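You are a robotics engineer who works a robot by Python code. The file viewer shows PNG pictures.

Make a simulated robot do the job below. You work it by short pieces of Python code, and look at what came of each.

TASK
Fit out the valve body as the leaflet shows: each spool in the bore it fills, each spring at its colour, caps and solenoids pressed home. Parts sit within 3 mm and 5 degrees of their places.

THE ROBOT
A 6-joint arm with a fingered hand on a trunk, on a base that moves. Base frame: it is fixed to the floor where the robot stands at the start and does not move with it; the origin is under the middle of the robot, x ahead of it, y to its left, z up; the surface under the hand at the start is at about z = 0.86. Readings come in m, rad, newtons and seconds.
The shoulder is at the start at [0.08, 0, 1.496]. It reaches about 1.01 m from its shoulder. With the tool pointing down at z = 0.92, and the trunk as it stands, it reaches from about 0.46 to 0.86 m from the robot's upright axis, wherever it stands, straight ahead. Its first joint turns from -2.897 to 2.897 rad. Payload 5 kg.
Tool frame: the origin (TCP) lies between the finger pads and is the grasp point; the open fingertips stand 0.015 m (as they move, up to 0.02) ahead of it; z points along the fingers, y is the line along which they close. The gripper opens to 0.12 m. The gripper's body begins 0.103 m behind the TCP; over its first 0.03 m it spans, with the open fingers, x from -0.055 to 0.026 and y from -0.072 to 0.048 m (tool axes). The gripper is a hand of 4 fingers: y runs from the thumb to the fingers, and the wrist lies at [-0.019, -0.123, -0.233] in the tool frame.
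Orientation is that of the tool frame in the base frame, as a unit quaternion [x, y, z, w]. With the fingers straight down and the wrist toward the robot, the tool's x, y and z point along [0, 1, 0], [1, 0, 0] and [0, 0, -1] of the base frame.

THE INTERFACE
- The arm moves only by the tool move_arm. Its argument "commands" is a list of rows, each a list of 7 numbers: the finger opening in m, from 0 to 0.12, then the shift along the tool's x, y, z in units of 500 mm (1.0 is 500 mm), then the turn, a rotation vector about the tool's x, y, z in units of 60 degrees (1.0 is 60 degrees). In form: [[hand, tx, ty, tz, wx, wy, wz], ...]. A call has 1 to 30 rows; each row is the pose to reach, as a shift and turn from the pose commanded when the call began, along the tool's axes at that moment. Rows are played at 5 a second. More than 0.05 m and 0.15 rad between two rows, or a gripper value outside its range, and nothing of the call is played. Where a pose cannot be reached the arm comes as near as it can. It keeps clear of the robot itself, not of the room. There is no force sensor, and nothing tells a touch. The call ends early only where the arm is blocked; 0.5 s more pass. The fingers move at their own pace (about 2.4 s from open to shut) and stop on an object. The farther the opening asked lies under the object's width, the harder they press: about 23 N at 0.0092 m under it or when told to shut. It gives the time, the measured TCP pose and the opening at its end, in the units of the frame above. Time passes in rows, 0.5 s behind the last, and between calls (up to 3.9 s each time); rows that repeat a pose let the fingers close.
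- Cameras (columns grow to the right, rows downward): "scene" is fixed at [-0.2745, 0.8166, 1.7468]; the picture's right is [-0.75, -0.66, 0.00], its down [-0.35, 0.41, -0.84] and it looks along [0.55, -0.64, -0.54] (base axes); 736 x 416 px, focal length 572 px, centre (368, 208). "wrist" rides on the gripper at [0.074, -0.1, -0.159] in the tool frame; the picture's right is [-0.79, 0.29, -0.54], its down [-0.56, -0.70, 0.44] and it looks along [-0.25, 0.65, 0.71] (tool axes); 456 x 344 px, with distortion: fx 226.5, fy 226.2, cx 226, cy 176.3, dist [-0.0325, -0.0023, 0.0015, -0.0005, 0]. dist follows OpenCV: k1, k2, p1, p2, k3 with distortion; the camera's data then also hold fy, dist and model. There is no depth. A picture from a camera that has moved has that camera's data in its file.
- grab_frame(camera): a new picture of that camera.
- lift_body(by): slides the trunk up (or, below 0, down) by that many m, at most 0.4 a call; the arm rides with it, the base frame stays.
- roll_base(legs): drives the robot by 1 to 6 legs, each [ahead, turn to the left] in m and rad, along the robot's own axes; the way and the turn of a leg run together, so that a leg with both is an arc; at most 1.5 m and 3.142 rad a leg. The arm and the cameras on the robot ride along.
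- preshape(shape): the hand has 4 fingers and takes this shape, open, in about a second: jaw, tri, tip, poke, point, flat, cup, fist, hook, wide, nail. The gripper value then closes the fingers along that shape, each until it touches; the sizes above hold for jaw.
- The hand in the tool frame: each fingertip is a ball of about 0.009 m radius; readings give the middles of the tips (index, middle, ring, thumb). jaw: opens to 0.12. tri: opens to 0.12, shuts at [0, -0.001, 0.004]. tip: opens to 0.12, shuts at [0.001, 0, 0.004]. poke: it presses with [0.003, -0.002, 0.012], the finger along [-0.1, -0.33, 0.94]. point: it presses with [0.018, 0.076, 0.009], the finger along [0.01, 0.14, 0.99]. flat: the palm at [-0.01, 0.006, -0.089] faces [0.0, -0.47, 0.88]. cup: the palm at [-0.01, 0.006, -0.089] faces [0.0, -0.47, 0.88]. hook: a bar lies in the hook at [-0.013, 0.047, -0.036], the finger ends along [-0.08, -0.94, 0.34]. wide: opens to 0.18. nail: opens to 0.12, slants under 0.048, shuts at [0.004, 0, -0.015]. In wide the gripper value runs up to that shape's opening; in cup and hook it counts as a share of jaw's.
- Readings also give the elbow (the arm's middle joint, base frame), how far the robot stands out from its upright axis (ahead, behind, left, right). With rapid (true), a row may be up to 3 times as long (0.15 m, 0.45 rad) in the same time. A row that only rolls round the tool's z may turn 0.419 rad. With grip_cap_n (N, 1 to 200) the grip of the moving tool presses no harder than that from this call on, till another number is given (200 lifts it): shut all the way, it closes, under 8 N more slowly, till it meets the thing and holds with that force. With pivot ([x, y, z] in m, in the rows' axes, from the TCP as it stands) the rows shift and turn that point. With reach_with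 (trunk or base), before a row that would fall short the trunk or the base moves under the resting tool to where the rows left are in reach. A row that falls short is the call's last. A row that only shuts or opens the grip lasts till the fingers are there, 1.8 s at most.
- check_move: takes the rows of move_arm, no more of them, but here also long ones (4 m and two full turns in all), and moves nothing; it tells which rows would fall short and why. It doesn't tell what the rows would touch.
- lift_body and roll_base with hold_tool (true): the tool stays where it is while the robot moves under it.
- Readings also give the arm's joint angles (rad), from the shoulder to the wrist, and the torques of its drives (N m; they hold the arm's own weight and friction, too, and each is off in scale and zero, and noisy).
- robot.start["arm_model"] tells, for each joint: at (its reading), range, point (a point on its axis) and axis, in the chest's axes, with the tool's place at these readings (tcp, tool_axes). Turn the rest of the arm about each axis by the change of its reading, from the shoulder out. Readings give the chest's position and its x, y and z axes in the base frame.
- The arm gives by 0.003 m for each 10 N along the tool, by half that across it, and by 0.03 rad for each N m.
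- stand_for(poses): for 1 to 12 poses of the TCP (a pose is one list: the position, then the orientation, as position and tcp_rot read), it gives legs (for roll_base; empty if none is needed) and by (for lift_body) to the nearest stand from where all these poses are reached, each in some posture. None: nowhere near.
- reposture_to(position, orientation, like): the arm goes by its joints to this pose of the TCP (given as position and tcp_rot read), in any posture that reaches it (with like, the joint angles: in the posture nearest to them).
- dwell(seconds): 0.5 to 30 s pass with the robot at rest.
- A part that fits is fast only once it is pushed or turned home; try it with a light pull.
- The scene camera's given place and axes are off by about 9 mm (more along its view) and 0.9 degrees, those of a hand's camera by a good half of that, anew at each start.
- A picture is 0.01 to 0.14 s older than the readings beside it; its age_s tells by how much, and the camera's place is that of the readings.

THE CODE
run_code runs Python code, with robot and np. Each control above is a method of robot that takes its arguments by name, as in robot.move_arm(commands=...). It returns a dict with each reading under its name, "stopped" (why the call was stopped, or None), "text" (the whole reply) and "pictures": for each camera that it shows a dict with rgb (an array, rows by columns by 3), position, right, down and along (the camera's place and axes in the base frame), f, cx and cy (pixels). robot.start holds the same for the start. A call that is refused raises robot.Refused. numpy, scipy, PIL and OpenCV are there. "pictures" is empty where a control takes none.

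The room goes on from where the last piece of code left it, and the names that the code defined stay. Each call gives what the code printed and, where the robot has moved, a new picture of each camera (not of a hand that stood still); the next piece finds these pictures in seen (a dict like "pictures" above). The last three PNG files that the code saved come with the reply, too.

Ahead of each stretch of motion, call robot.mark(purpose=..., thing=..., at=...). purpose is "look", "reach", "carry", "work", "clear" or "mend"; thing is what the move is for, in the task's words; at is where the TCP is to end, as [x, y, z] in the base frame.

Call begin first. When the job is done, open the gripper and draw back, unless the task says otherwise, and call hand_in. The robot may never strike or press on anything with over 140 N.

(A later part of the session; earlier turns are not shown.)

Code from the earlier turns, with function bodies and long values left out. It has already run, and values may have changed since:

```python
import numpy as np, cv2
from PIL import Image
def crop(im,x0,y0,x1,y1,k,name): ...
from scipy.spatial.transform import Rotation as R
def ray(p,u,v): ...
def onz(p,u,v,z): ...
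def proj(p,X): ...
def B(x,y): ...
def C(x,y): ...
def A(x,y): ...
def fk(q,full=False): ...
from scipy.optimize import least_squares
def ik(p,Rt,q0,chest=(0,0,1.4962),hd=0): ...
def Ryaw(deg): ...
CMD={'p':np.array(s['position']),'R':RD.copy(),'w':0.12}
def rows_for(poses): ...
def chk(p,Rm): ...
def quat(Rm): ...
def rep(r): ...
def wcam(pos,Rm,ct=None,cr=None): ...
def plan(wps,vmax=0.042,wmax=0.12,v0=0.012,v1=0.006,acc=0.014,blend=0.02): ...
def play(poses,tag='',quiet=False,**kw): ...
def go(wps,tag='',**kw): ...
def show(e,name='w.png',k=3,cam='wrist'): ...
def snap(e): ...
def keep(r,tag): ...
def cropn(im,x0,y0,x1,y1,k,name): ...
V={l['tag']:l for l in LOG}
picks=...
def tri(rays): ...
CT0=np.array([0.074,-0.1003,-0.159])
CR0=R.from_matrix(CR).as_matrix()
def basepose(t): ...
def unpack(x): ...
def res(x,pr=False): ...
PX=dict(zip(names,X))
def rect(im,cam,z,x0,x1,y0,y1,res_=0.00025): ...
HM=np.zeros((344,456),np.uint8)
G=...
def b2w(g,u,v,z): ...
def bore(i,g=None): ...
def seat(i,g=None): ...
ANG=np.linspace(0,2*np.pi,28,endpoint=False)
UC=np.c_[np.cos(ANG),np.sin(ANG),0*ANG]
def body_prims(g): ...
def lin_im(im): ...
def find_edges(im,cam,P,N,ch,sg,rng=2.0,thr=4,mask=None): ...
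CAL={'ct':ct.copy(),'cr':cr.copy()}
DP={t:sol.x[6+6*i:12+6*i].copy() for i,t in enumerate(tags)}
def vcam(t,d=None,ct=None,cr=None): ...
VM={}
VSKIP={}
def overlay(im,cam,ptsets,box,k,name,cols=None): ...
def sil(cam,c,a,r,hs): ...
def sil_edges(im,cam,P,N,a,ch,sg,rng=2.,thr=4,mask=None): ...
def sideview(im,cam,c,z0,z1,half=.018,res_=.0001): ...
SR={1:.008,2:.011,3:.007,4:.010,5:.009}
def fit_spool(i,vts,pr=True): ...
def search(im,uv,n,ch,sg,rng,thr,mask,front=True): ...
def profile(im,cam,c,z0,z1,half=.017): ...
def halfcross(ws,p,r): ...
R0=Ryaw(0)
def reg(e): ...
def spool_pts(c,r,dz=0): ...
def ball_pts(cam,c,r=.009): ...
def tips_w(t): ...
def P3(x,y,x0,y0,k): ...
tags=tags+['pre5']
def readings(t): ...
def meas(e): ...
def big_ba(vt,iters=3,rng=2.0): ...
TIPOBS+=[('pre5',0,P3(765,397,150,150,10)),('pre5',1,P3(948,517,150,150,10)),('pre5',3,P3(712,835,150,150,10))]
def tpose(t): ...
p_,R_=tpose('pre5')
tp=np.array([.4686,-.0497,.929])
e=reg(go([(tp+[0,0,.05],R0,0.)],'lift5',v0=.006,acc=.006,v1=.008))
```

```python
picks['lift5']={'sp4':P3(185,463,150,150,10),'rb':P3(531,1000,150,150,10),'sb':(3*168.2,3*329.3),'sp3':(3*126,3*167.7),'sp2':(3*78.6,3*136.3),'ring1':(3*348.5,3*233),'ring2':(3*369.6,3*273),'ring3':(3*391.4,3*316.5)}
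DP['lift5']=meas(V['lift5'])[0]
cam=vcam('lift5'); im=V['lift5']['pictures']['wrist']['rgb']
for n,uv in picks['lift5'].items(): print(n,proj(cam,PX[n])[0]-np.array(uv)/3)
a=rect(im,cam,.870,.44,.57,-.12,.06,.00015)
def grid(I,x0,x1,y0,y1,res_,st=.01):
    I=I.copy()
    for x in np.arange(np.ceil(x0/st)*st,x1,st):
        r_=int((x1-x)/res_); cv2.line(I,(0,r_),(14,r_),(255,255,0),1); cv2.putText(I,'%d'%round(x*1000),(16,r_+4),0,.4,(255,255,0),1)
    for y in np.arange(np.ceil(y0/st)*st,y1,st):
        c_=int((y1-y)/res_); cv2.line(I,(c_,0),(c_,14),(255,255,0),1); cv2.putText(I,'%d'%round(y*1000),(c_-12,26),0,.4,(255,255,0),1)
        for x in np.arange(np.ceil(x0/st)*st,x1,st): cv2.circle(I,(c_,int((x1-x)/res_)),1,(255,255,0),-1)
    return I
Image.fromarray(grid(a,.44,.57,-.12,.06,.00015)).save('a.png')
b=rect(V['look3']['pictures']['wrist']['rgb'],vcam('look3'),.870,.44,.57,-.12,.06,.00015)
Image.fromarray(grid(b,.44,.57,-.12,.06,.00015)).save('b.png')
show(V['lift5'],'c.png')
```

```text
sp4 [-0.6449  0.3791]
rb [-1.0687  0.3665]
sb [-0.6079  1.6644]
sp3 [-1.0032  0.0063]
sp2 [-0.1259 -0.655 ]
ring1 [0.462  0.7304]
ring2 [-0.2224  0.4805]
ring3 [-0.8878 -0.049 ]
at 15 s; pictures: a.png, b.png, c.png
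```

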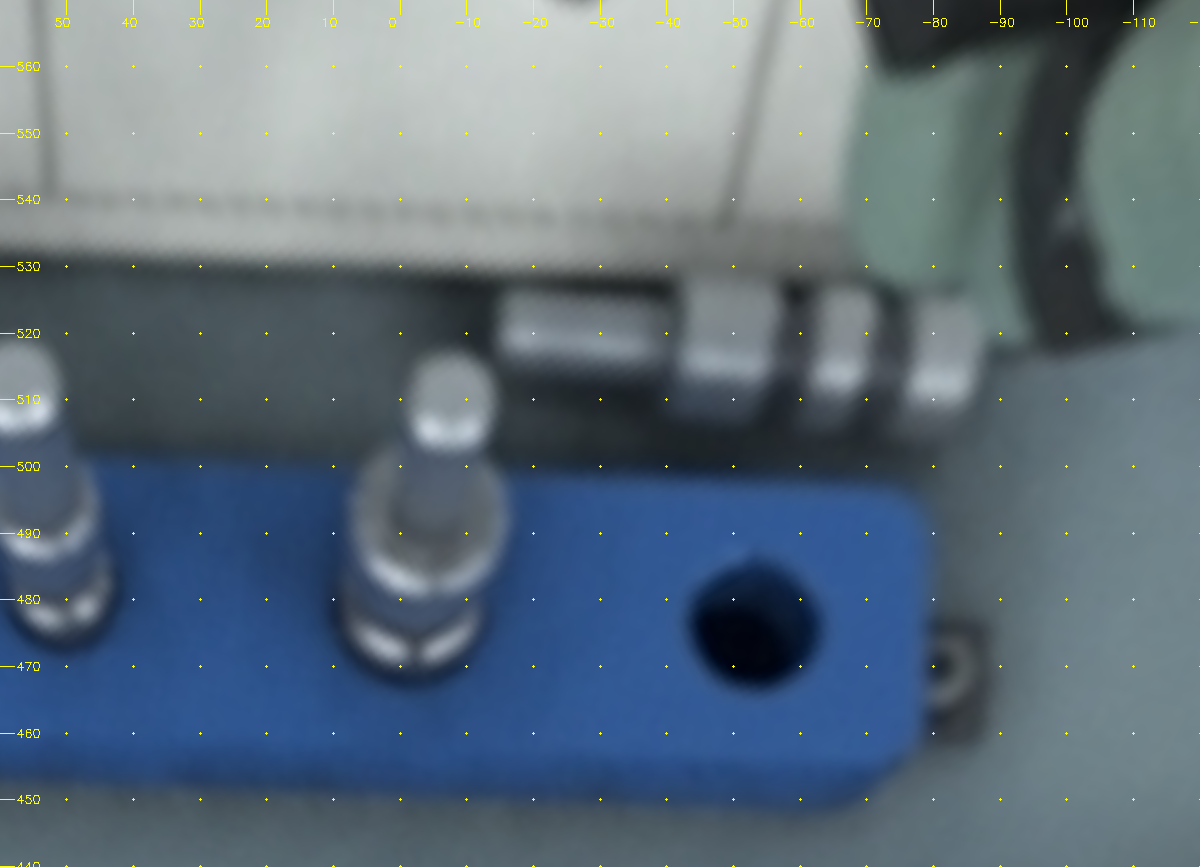

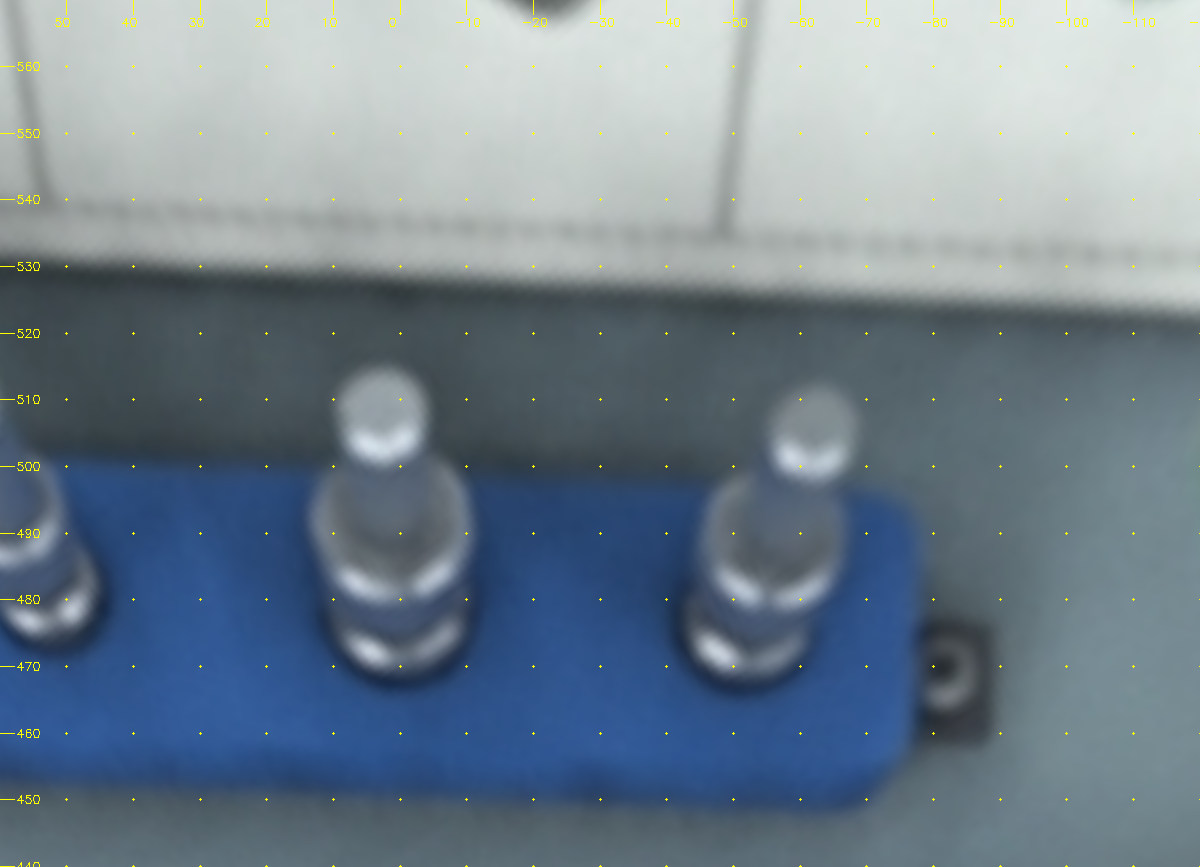

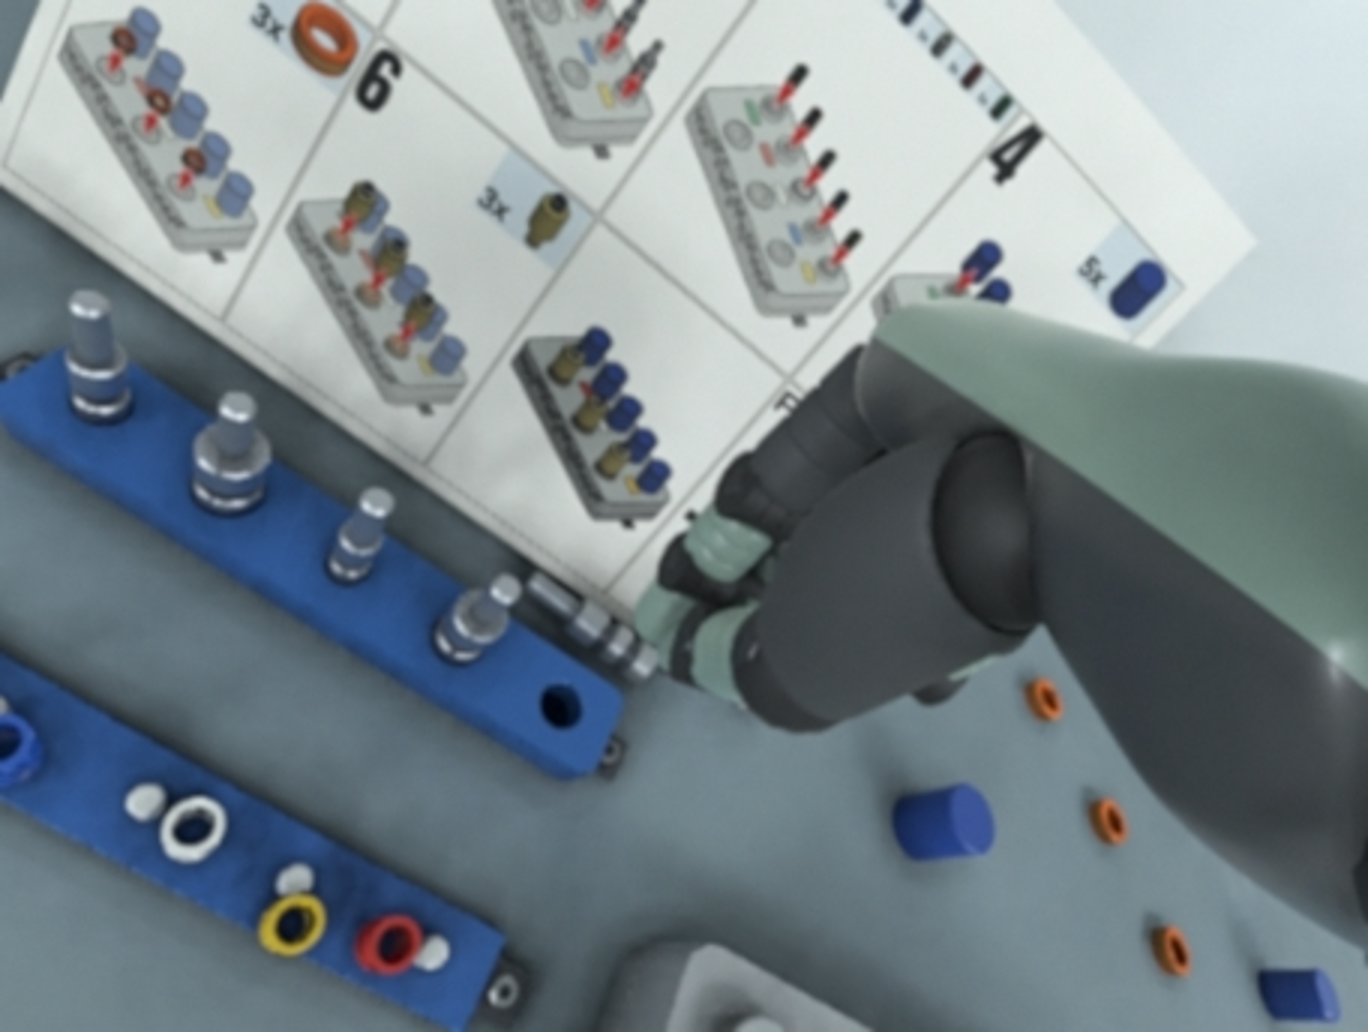

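```python
SP={5:np.array([.4711,-.0501]),4:np.array([.4731,-.0001]),3:np.array([.4750,.0499]),2:np.array([.4769,.0998]),1:np.array([.4788,.1498])}
tp=np.r_[SP[4]-[0,.0005],.904]
robot.mark(purpose='reach',thing='20 mm spool',at=tp.tolist())
r=robot.preshape(shape='tip'); CMD['w']=.12; print(r['fingertips'],r['width'])
e=reg(go([(tp+[0,0,.06],R0,.05),(tp+[0,0,.025],R0,.036),(tp,R0,.034)],'pre4',blend=.015,vmax=.025))
print(e['fingertips'],e['joint torques']); print(meas(e))
DP['pre4']=meas(e)[0]; cam=vcam('pre4')
def spool_pts(c,r,dz=0):
    c=np.r_[c[:2],dz]
    return [c+[0,0,.933]+UC*.005,c+[0,0,.907]+UC*r,c+[0,0,.8865]+UC*r]
ps=sum([spool_pts(SP[i],SR[i]) for i in range(1,5)],[])+[ball_pts(cam,c) for c in tips_w('pre4')[[0,3]]]
overlay(e['pictures']['wrist']['rgb'],cam,ps,(150,140,290,270),10,'a.png')
cropn(e['pictures']['scene']['rgb'],310,200,400,290,10,'b.png')
```

```text
[[0.0004, 0.0639, 0.005], [-0.0126, -0.0048, -0.0546], [-0.0324, -0.0077, -0.0658], [0.0, -0.0654, 0.0046]] 0.1112
t 17.7 stopped None pos [0.4747, 0.0, 0.9036] err mm [ 1.6  0.6 -0.4] rot err deg [0.   0.16 0.16] w 0.0496
[[0.0005, 0.0342, 0.0058], [-0.0106, -0.0039, -0.0558], [-0.033, -0.0087, -0.0649], [-0.0001, -0.032, 0.0038]] [-1.48, 16.55, -0.08, 11.27, 0.46, 1.33, -0.33]
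(array([ 0.0005,  0.0008, -0.0002, -0.0002,  0.0025,  0.0031]), 0.0006, 0.0014)
at 18 s; pictures: scene, wrist, a.png, b.png
```

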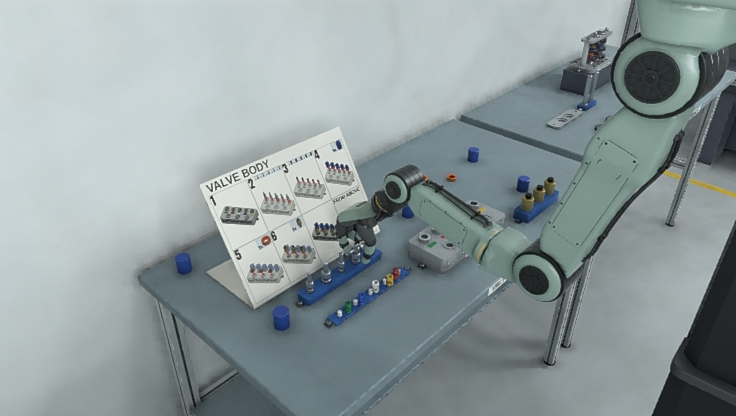

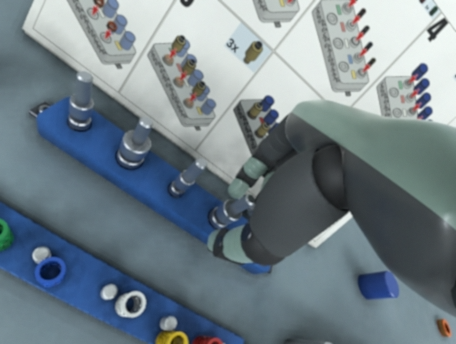

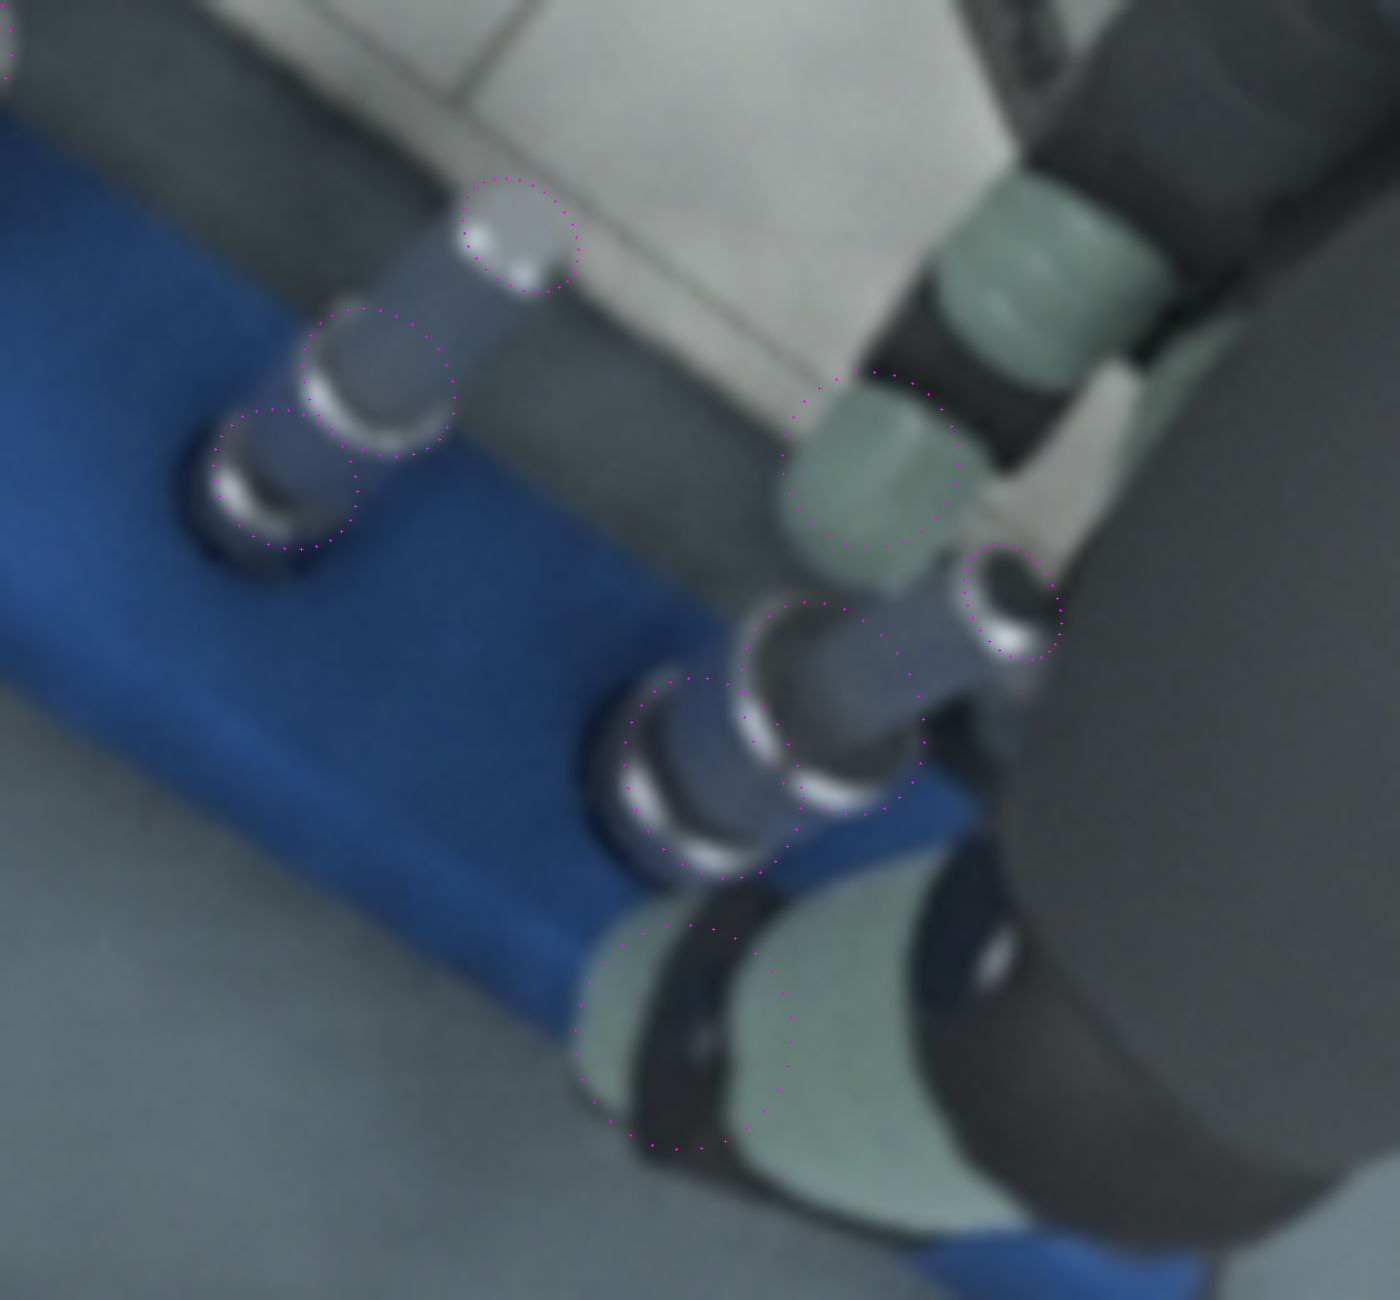

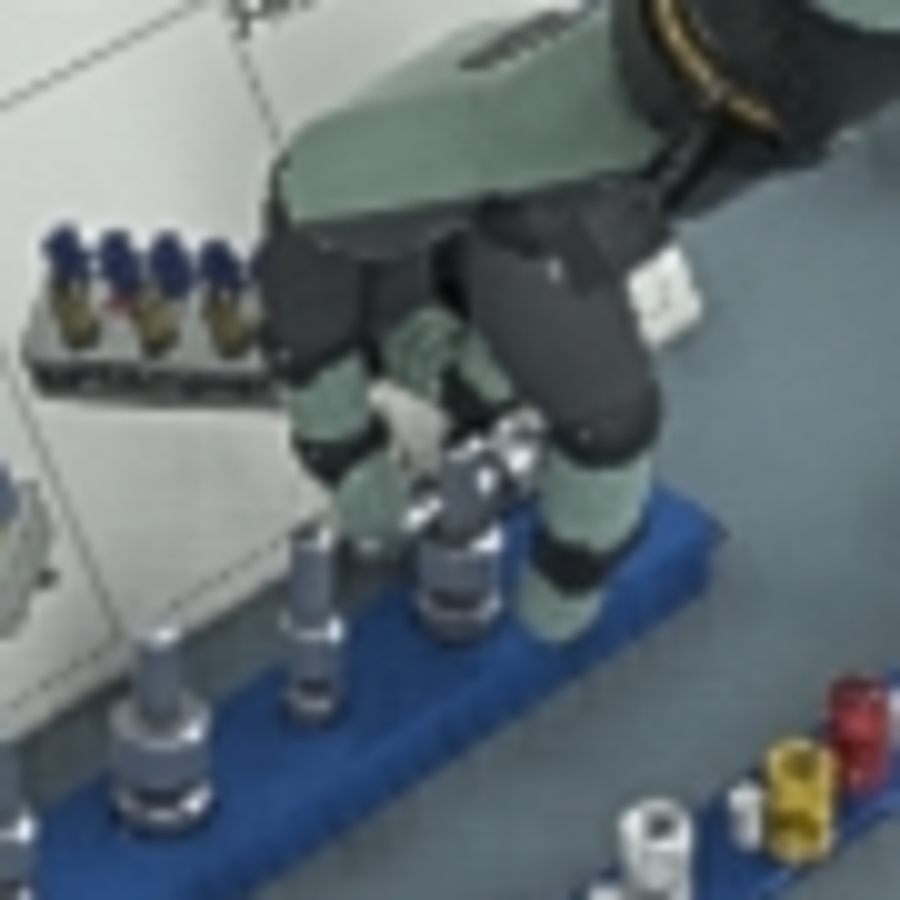

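```python
e=reg(play([(tp,R0,0.0)],'grip4',grip_cap_n=8))
print(e['fingertips'],e['joint torques']); print(meas(e))
DP['grip4']=meas(e)[0]; cam=vcam('grip4')
ps=sum([spool_pts(SP[i],SR[i]) for i in range(1,5)],[])+[ball_pts(cam,c) for c in tips_w('grip4')[[0,3]]]
overlay(e['pictures']['wrist']['rgb'],cam,ps,(150,140,290,270),8,'a.png')
cropn(e['pictures']['scene']['rgb'],310,200,400,290,8,'b.png')
```

```text
t 19.9 stopped None pos [0.4747, 0.0, 0.9036] err mm [ 1.6  0.6 -0.4] rot err deg [-0.08  0.08  0.16] w 0.0161
[[0.0025, 0.0155, 0.0046], [-0.0115, -0.0051, -0.0638], [-0.0327, -0.0084, -0.072], [-0.0004, -0.0188, 0.0028]] [-1.73, 16.52, 0.02, 11.26, 0.5, 1.15, -0.34]
(array([ 0.0006,  0.0006, -0.0001, -0.001 ,  0.0016,  0.003 ]), 0.0006, 0.0014)
at 20 s; pictures: scene, wrist, a.png, b.png
```

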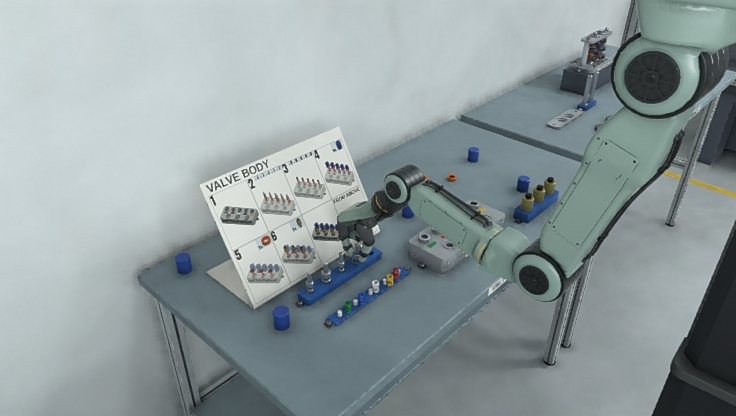

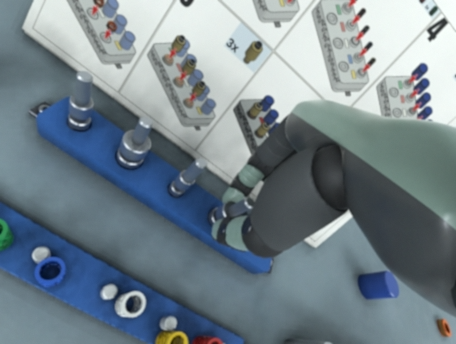

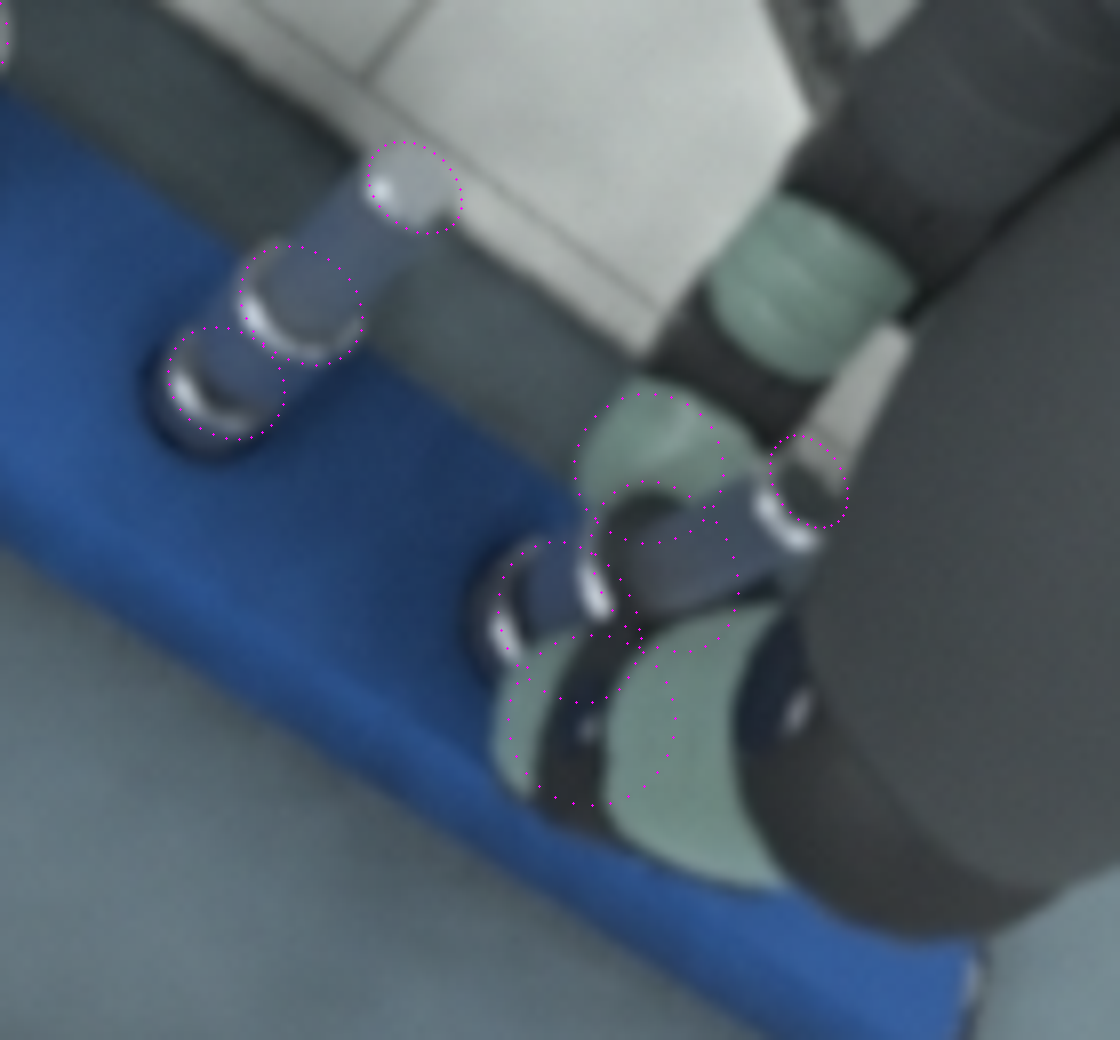

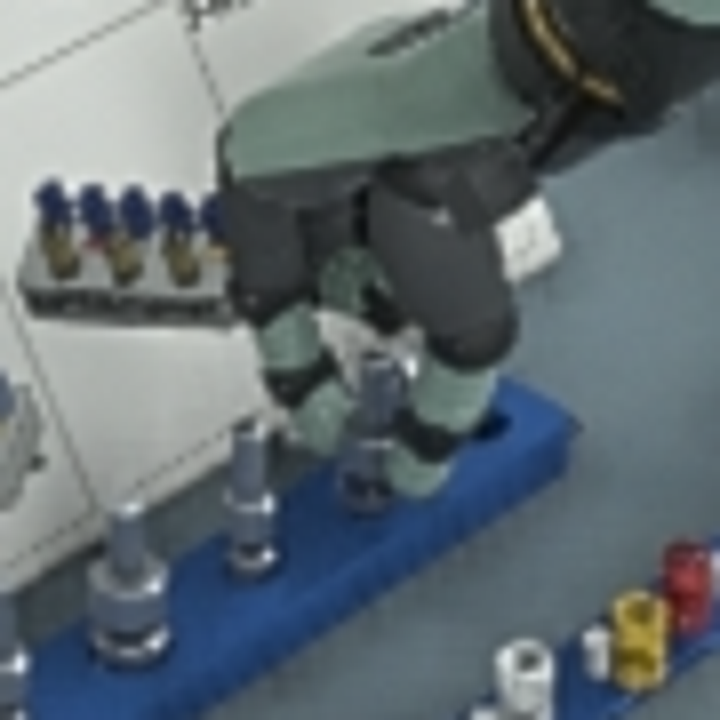

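```python
robot.mark(purpose='carry',thing='20 mm spool to the yellow bore',at=[.374,-.370,.933])
t2=tp+[.0012,-.0003,0]
e=reg(play([(t2+[0,0,dz],R0,0.) for dz in(.001,.005,.011,.018,.026,.034,.042)],'lift4'))
print(e['fingertips'],e['joint torques']); print(meas(e))
DP['lift4']=meas(e)[0]; cam=vcam('lift4')
def spool_pts(c,r,dz=0):
    c=np.r_[c[:2],dz]
    return [c+[0,0,.933]+UC*.005,c+[0,0,.907]+UC*r,c+[0,0,.8865]+UC*r,c+[0,0,.873]+UC*r,c+[0,0,.863]+UC*r]
ps=spool_pts(SP[4],SR[4],.042)
overlay(e['pictures']['wrist']['rgb'],cam,ps,(180,170,270,260),13,'a.png')
cropn(e['pictures']['scene']['rgb'],320,200,390,280,12,'b.png')
```

```text
t 21.7 stopped None pos [0.4757, -0.0005, 0.947] err mm [1.4 0.4 1. ] rot err deg [-0.08  0.08  0.16] w 0.0156
[[0.0019, 0.015, 0.0051], [-0.0106, -0.004, -0.0684], [-0.0338, -0.0051, -0.0781], [-0.0004, -0.0188, 0.0028]] [-2.01, 18.16, -0.24, 11.11, 0.52, 1.32, -0.34]
(array([ 0.0016,  0.0002,  0.0006, -0.0004,  0.001 ,  0.0027]), 0.0006, 0.0014)
at 22 s; pictures: scene, wrist, a.png, b.png
```

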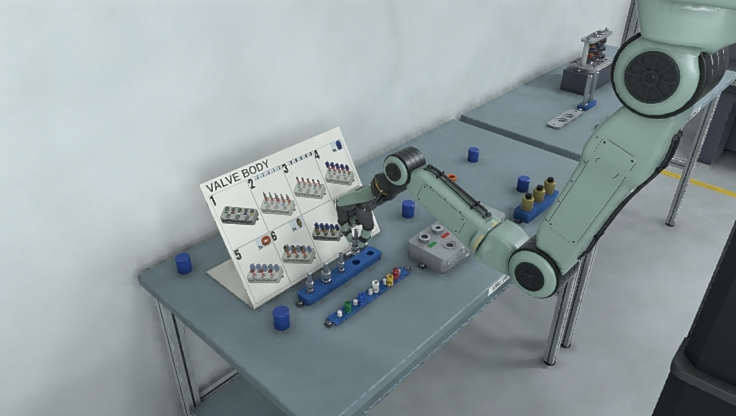

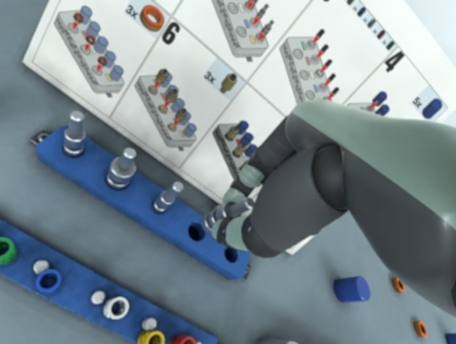

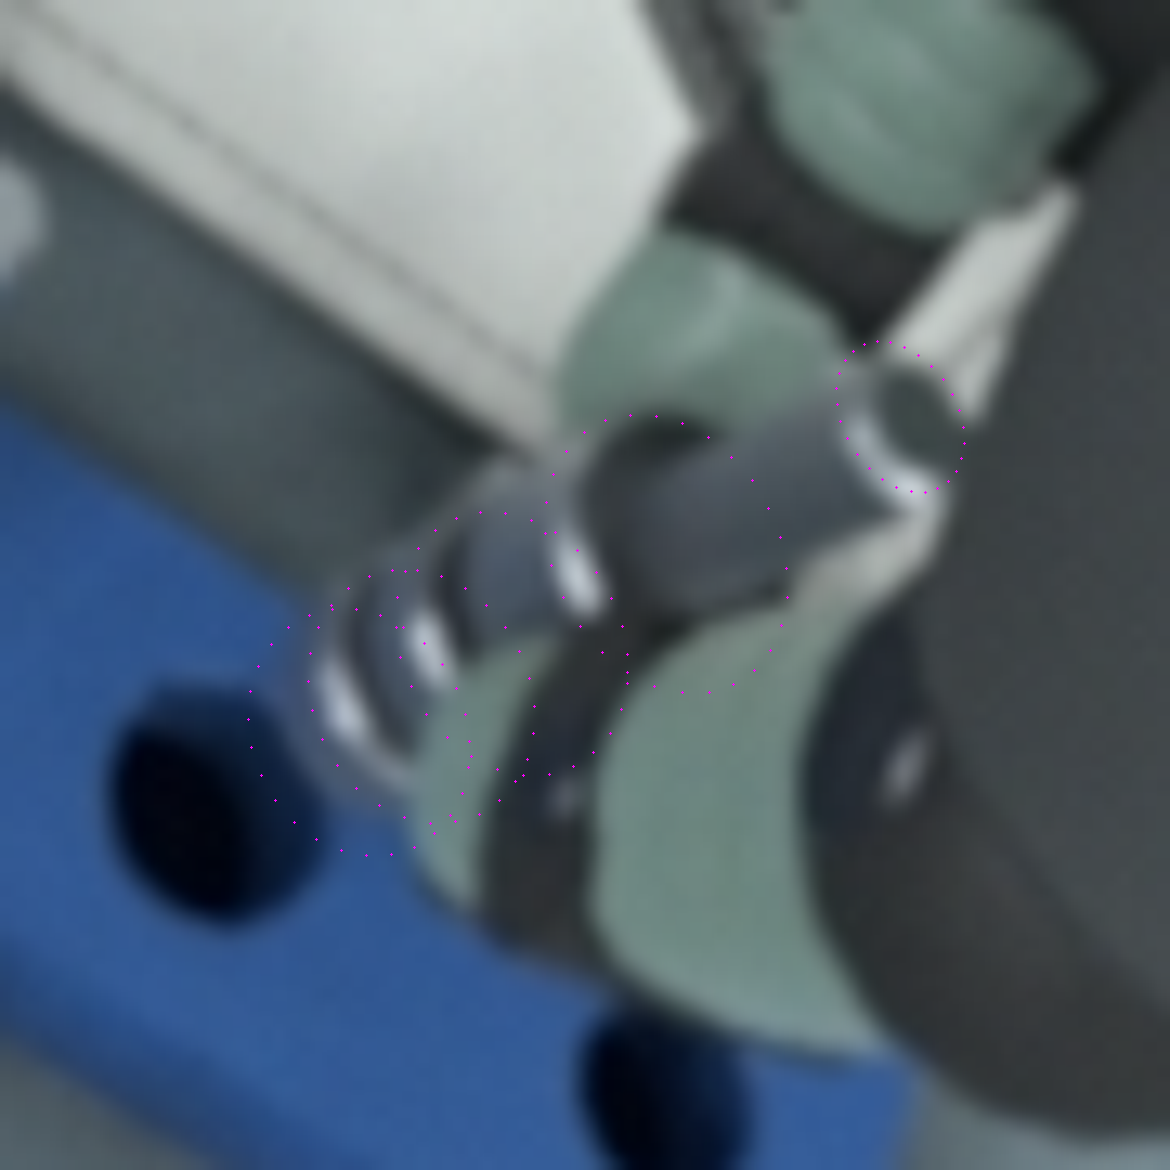

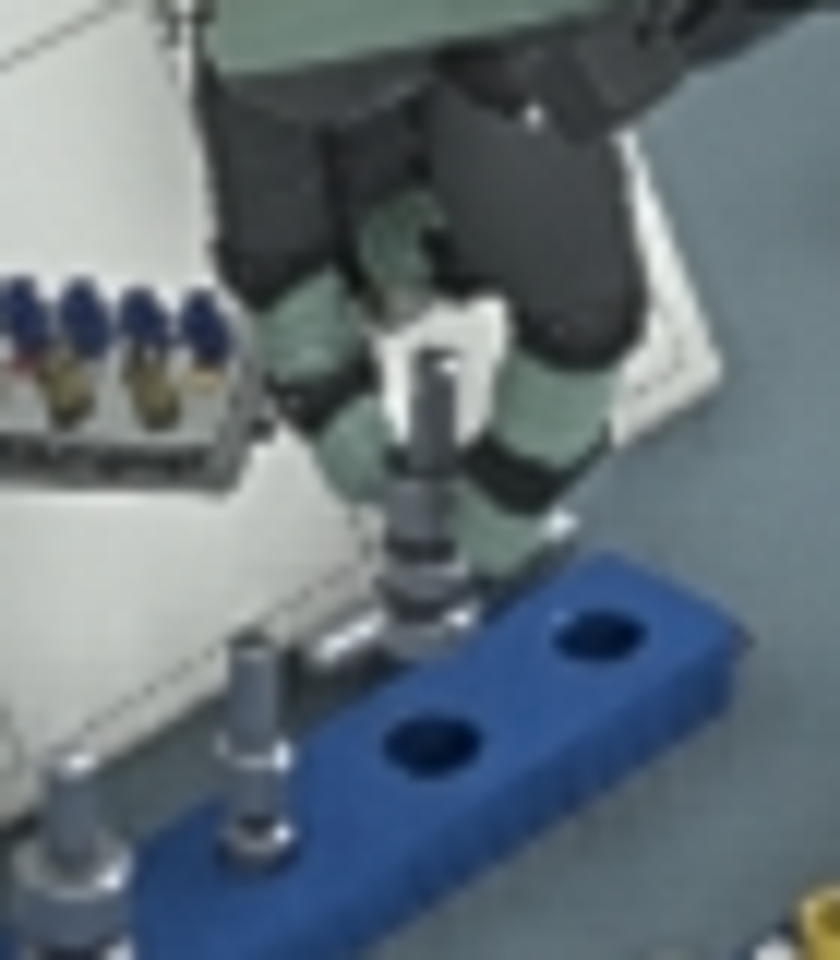

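```python
def tcam(): return wcam([0,0,0],np.eye(3),CAL['ct'],CAL['cr'])
def hl(im,u,v,r=3):
    g=im.astype(float).mean(2); x0,y0=int(round(u))-r,int(round(v))-r; w=g[y0:y0+2*r+1,x0:x0+2*r+1]; w=np.clip(w-(w.max()*.6+w.min()*.4),0,None)
    yy,xx=np.mgrid[:2*r+1,:2*r+1]; return np.array([x0+.5+(w*xx).sum()/w.sum(),y0+.5+(w*yy).sum()/w.sum()])
a=V['pre4']['pictures']['wrist']['rgb']; b=V['lift4']['pictures']['wrist']['rgb']
c0=tcam(); ZT=[-.029,-.003,.0175]; sh=[]
for z,(ua,va),(ub,vb) in zip(ZT,[(251,204),(225.7,213.5),(213.5,219.5)],[(249.6,207.5),(224.5,214.5),(212.9,219.6)]):
    d=hl(b,ub-.5,vb-.5)-hl(a,ua-.5,va-.5)
    J=np.stack([(proj(c0,np.array([.001,0,z]))-proj(c0,np.array([0,0,z])))[0],(proj(c0,np.array([0,.001,z]))-proj(c0,np.array([0,0,z])))[0]],1)
    sh.append(np.linalg.solve(J,d)); print(z,d,sh[-1],(proj(c0,np.array([0,0,z+.001]))-proj(c0,np.array([0,0,z])))[0],J.round(2).tolist())
print(np.polyfit(np.array(ZT)*1000,np.array(sh),1))
p_,R_=tpose('pre4'); print(R_.T@(np.r_[SP[4],.933]-p_))
def frame_of(a):
    a=a/np.linalg.norm(a); u=np.cross([0,1.,0],a); u/=np.linalg.norm(u); return u,np.cross(a,u),a
def circ(c,a,r):
    u,v,_=frame_of(np.array(a,float)); return np.array(c)+r*(np.outer(np.cos(ANG),u)+np.outer(np.sin(ANG),v))
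def held_spool_pts(x,r,ztop=-.029):
    # x: offset at tool z=0 (mm) and slopes
    a=np.array([x[2],x[3],1.]); a/=np.linalg.norm(a); c=np.array([x[0],x[1],0])/1000
    return [circ(c+a*(ztop+h),a,rr) for h,rr in[(0,.005),(.026,r),(.0465,r),(.060,r),(.069,r)]]
pf=np.polyfit(np.array(ZT)*1000,np.array(sh),1); o=R_.T@(np.r_[SP[4],.933]-p_)*1000
HX=np.array([pf[1,0]+o[0]+.4,pf[1,1]+o[1]+.2,pf[0,0],pf[0,1]]); print(HX)
overlay(b,c0,held_spool_pts(HX,.01),(190,185,265,245),16,'a.png');
```

```text
-0.029 [-0.5428  4.0735] [-0.5474 -3.9642] [-0.7526  0.4461] [[-0.93, 0.27], [-0.65, -0.94]]
-0.003 [-1.1818  1.441 ] [ 0.6536 -2.0534] [-0.6218  0.368 ] [[-0.87, 0.3], [-0.58, -0.89]]
0.0175 [-1.1342  0.3371] [ 0.9875 -1.0167] [-0.5408  0.3197] [[-0.83, 0.31], [-0.53, -0.85]]
[[ 0.0336  0.0638]
 [ 0.5269 -2.0363]]
[-0.0003 -0.0006 -0.0292]
[ 0.6349 -2.425   0.0336  0.0638]
at 22 s; pictures: a.png
```

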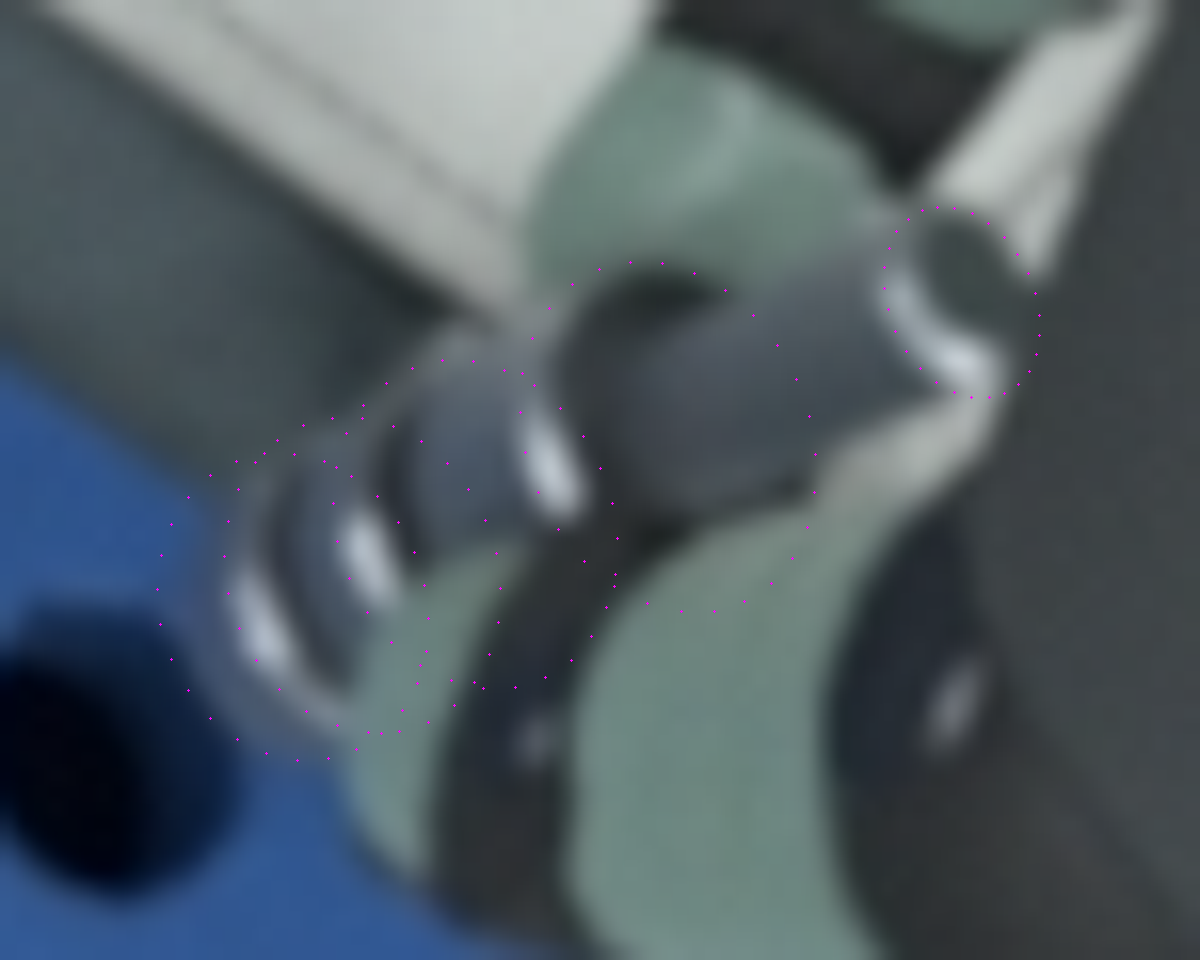

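```python
def align(a_tool,yaw=0):
    a=np.array(a_tool,float); a/=np.linalg.norm(a); ax=np.cross(a,[0,0,1.]); s_=np.linalg.norm(ax)
    Rc=R.from_rotvec(ax/s_*np.arcsin(s_)).as_matrix() if s_>1e-9 else np.eye(3)
    return Ryaw(yaw)@Rc
def pose_for(pt_tool,Rm,target): return np.array(target)-Rm@np.array(pt_tool)
BIAS=np.array([.0007,.0004,0.])
HA=np.array([.028,.064,1.]); HB=np.array([.0018,.0002,.041])
Rm=align(HA); b=bore(4)
hv=pose_for(HB,Rm,b+[0,0,.005])-BIAS
print(hv,chk(hv,Rm)[:30])
e=reg(go([(np.r_[CMD['p'][:2]+[-.01,-.01],.99],R0,0.),(hv+[0.005,0.015,.03],Rm,0.),(hv,Rm,0.)],'hov4',blend=.02,v0=.01,acc=.009,v1=.004))
print(e['fingertips'],e['joint torques']); print(meas(e))
cropn(e['pictures']['wrist']['rgb'],175,185,265,260,14,'a.png')
cropn(e['pictures']['scene']['rgb'],440,160,510,230,12,'b.png')
```

```text
[ 0.3742 -0.3702  0.9635] every row is in reach
fingerti
t 25.1 stopped None pos [0.3756, -0.3692, 0.9638] err mm [1.4 1.  0.3] rot err deg [ 0.14 -0.09  0.08] w 0.0175
[[0.0019, 0.015, 0.0051], [-0.0106, -0.004, -0.0684], [-0.0338, -0.0051, -0.0781], [0.0023, -0.0186, 0.0037]] [-2.12, 21.59, -0.12, 11.39, 1.19, 0.96, -0.33]
(array([ 0.0004,  0.0003,  0.0004,  0.0028, -0.001 ,  0.001 ]), 0.0006, 0.0014)
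at 25 s; pictures: scene, wrist, a.png, b.png
```

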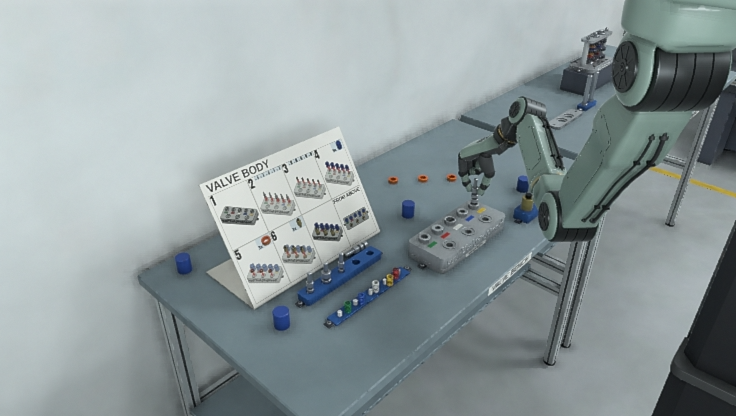

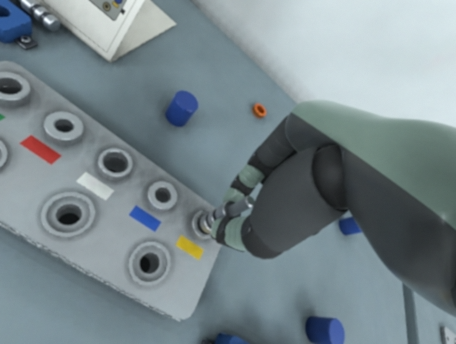

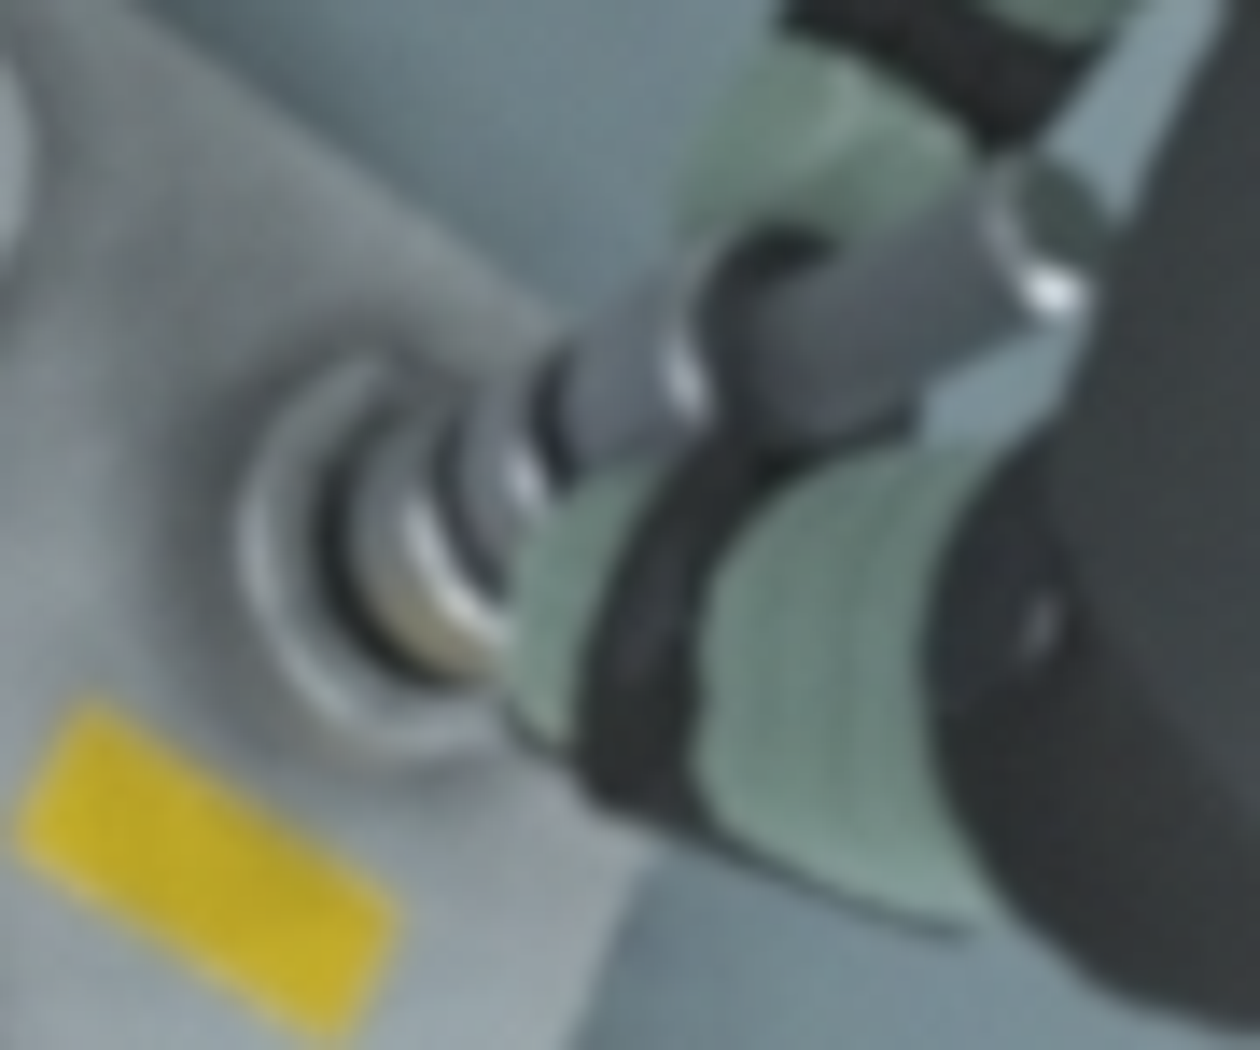

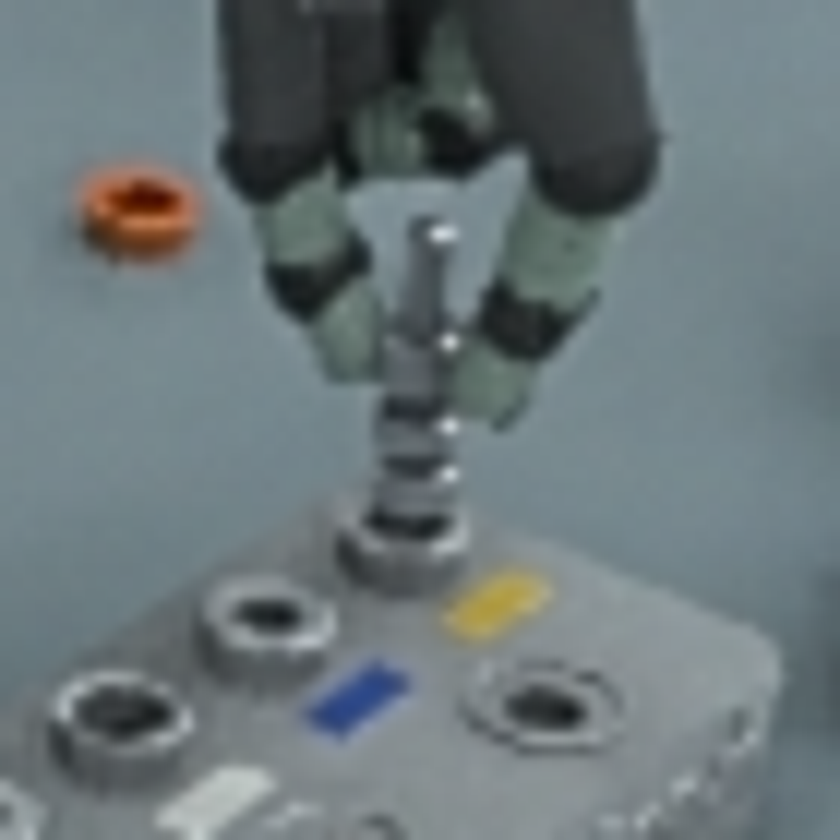

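```python
HAND2=np.array([(188,225),(192,205),(213,195),(222,170),(246,135),(286,106),(300,95),(456,115),(456,328),(378,268),(347,220),(287,262),(262,268),(210,250),(195,238)],np.int32)
HM2=np.zeros((344,456),np.uint8); cv2.fillPoly(HM2,[HAND2],1)
def locate(t,skip=(),mask=None,pr=True):
    m,sp,sr=meas(V[t]); d=m.copy(); prim=body_prims(G); im=V[t]['pictures']['wrist']['rgb']; VSKIP[t]=list(skip); VM[t]=HM2 if mask is None else mask
    for it in range(3):
        P_=[];E=[];N_=[]
        for n,(P,N,ch,sg) in prim.items():
            if n in skip: continue
            e_,n_,ok,b=find_edges(im,vcam(t,d),P,N,ch,sg,2.5 if it==0 else 1.5,mask=VM[t])
            if ok.sum()>=5: P_.append(P[ok]);E.append(e_[ok]);N_.append(n_[ok])
        P_,E,N_=map(np.vstack,(P_,E,N_))
        f=lambda d:np.r_[(d-m)[:3]/sp,(d-m)[3:]/sr,np.sum((proj(vcam(t,d),P_)-E)*N_,1)/.5]
        so=least_squares(f,d,loss='soft_l1',f_scale=1.5,x_scale=1e-3); d=so.x
    DP[t]=d
    if pr: print('located',t,'dp',(d[:3]*1000).round(2),'rot',np.degrees(d[3:]).round(2),'vs reading',((d-m)[:3]*1000).round(2),np.degrees((d-m)[3:]).round(2),len(E),(so.fun[6:].std()*.5).round(2))
    return tpose(t)
p_,R_=locate('hov4',skip=('in4','out4'))
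print('bottom - bore',(p_+R_@HB-bore(4))*1000)
im=e['pictures']['wrist']['rgb']; c0=tcam()
bt=[(x-p_)@R_ for x in (bore(4)+UC*G['r4'],bore(4)+UC*G['rb'])]
hs=held_spool_pts(HX,.01)
overlay(im,c0,hs+bt,(185,185,265,250),16,'a.png',cols=[(255,0,255)]*5+[(255,255,0)]*2);
```

```text
located hov4 dp [1.02 0.18 0.41] rot [ 0.11 -0.05  0.11] vs reading [ 0.58 -0.07  0.02] [-0.04  0.01  0.05] 407 0.21
bottom - bore [ 0.3505 -0.1448  5.4074]
at 25 s; pictures: a.png
```

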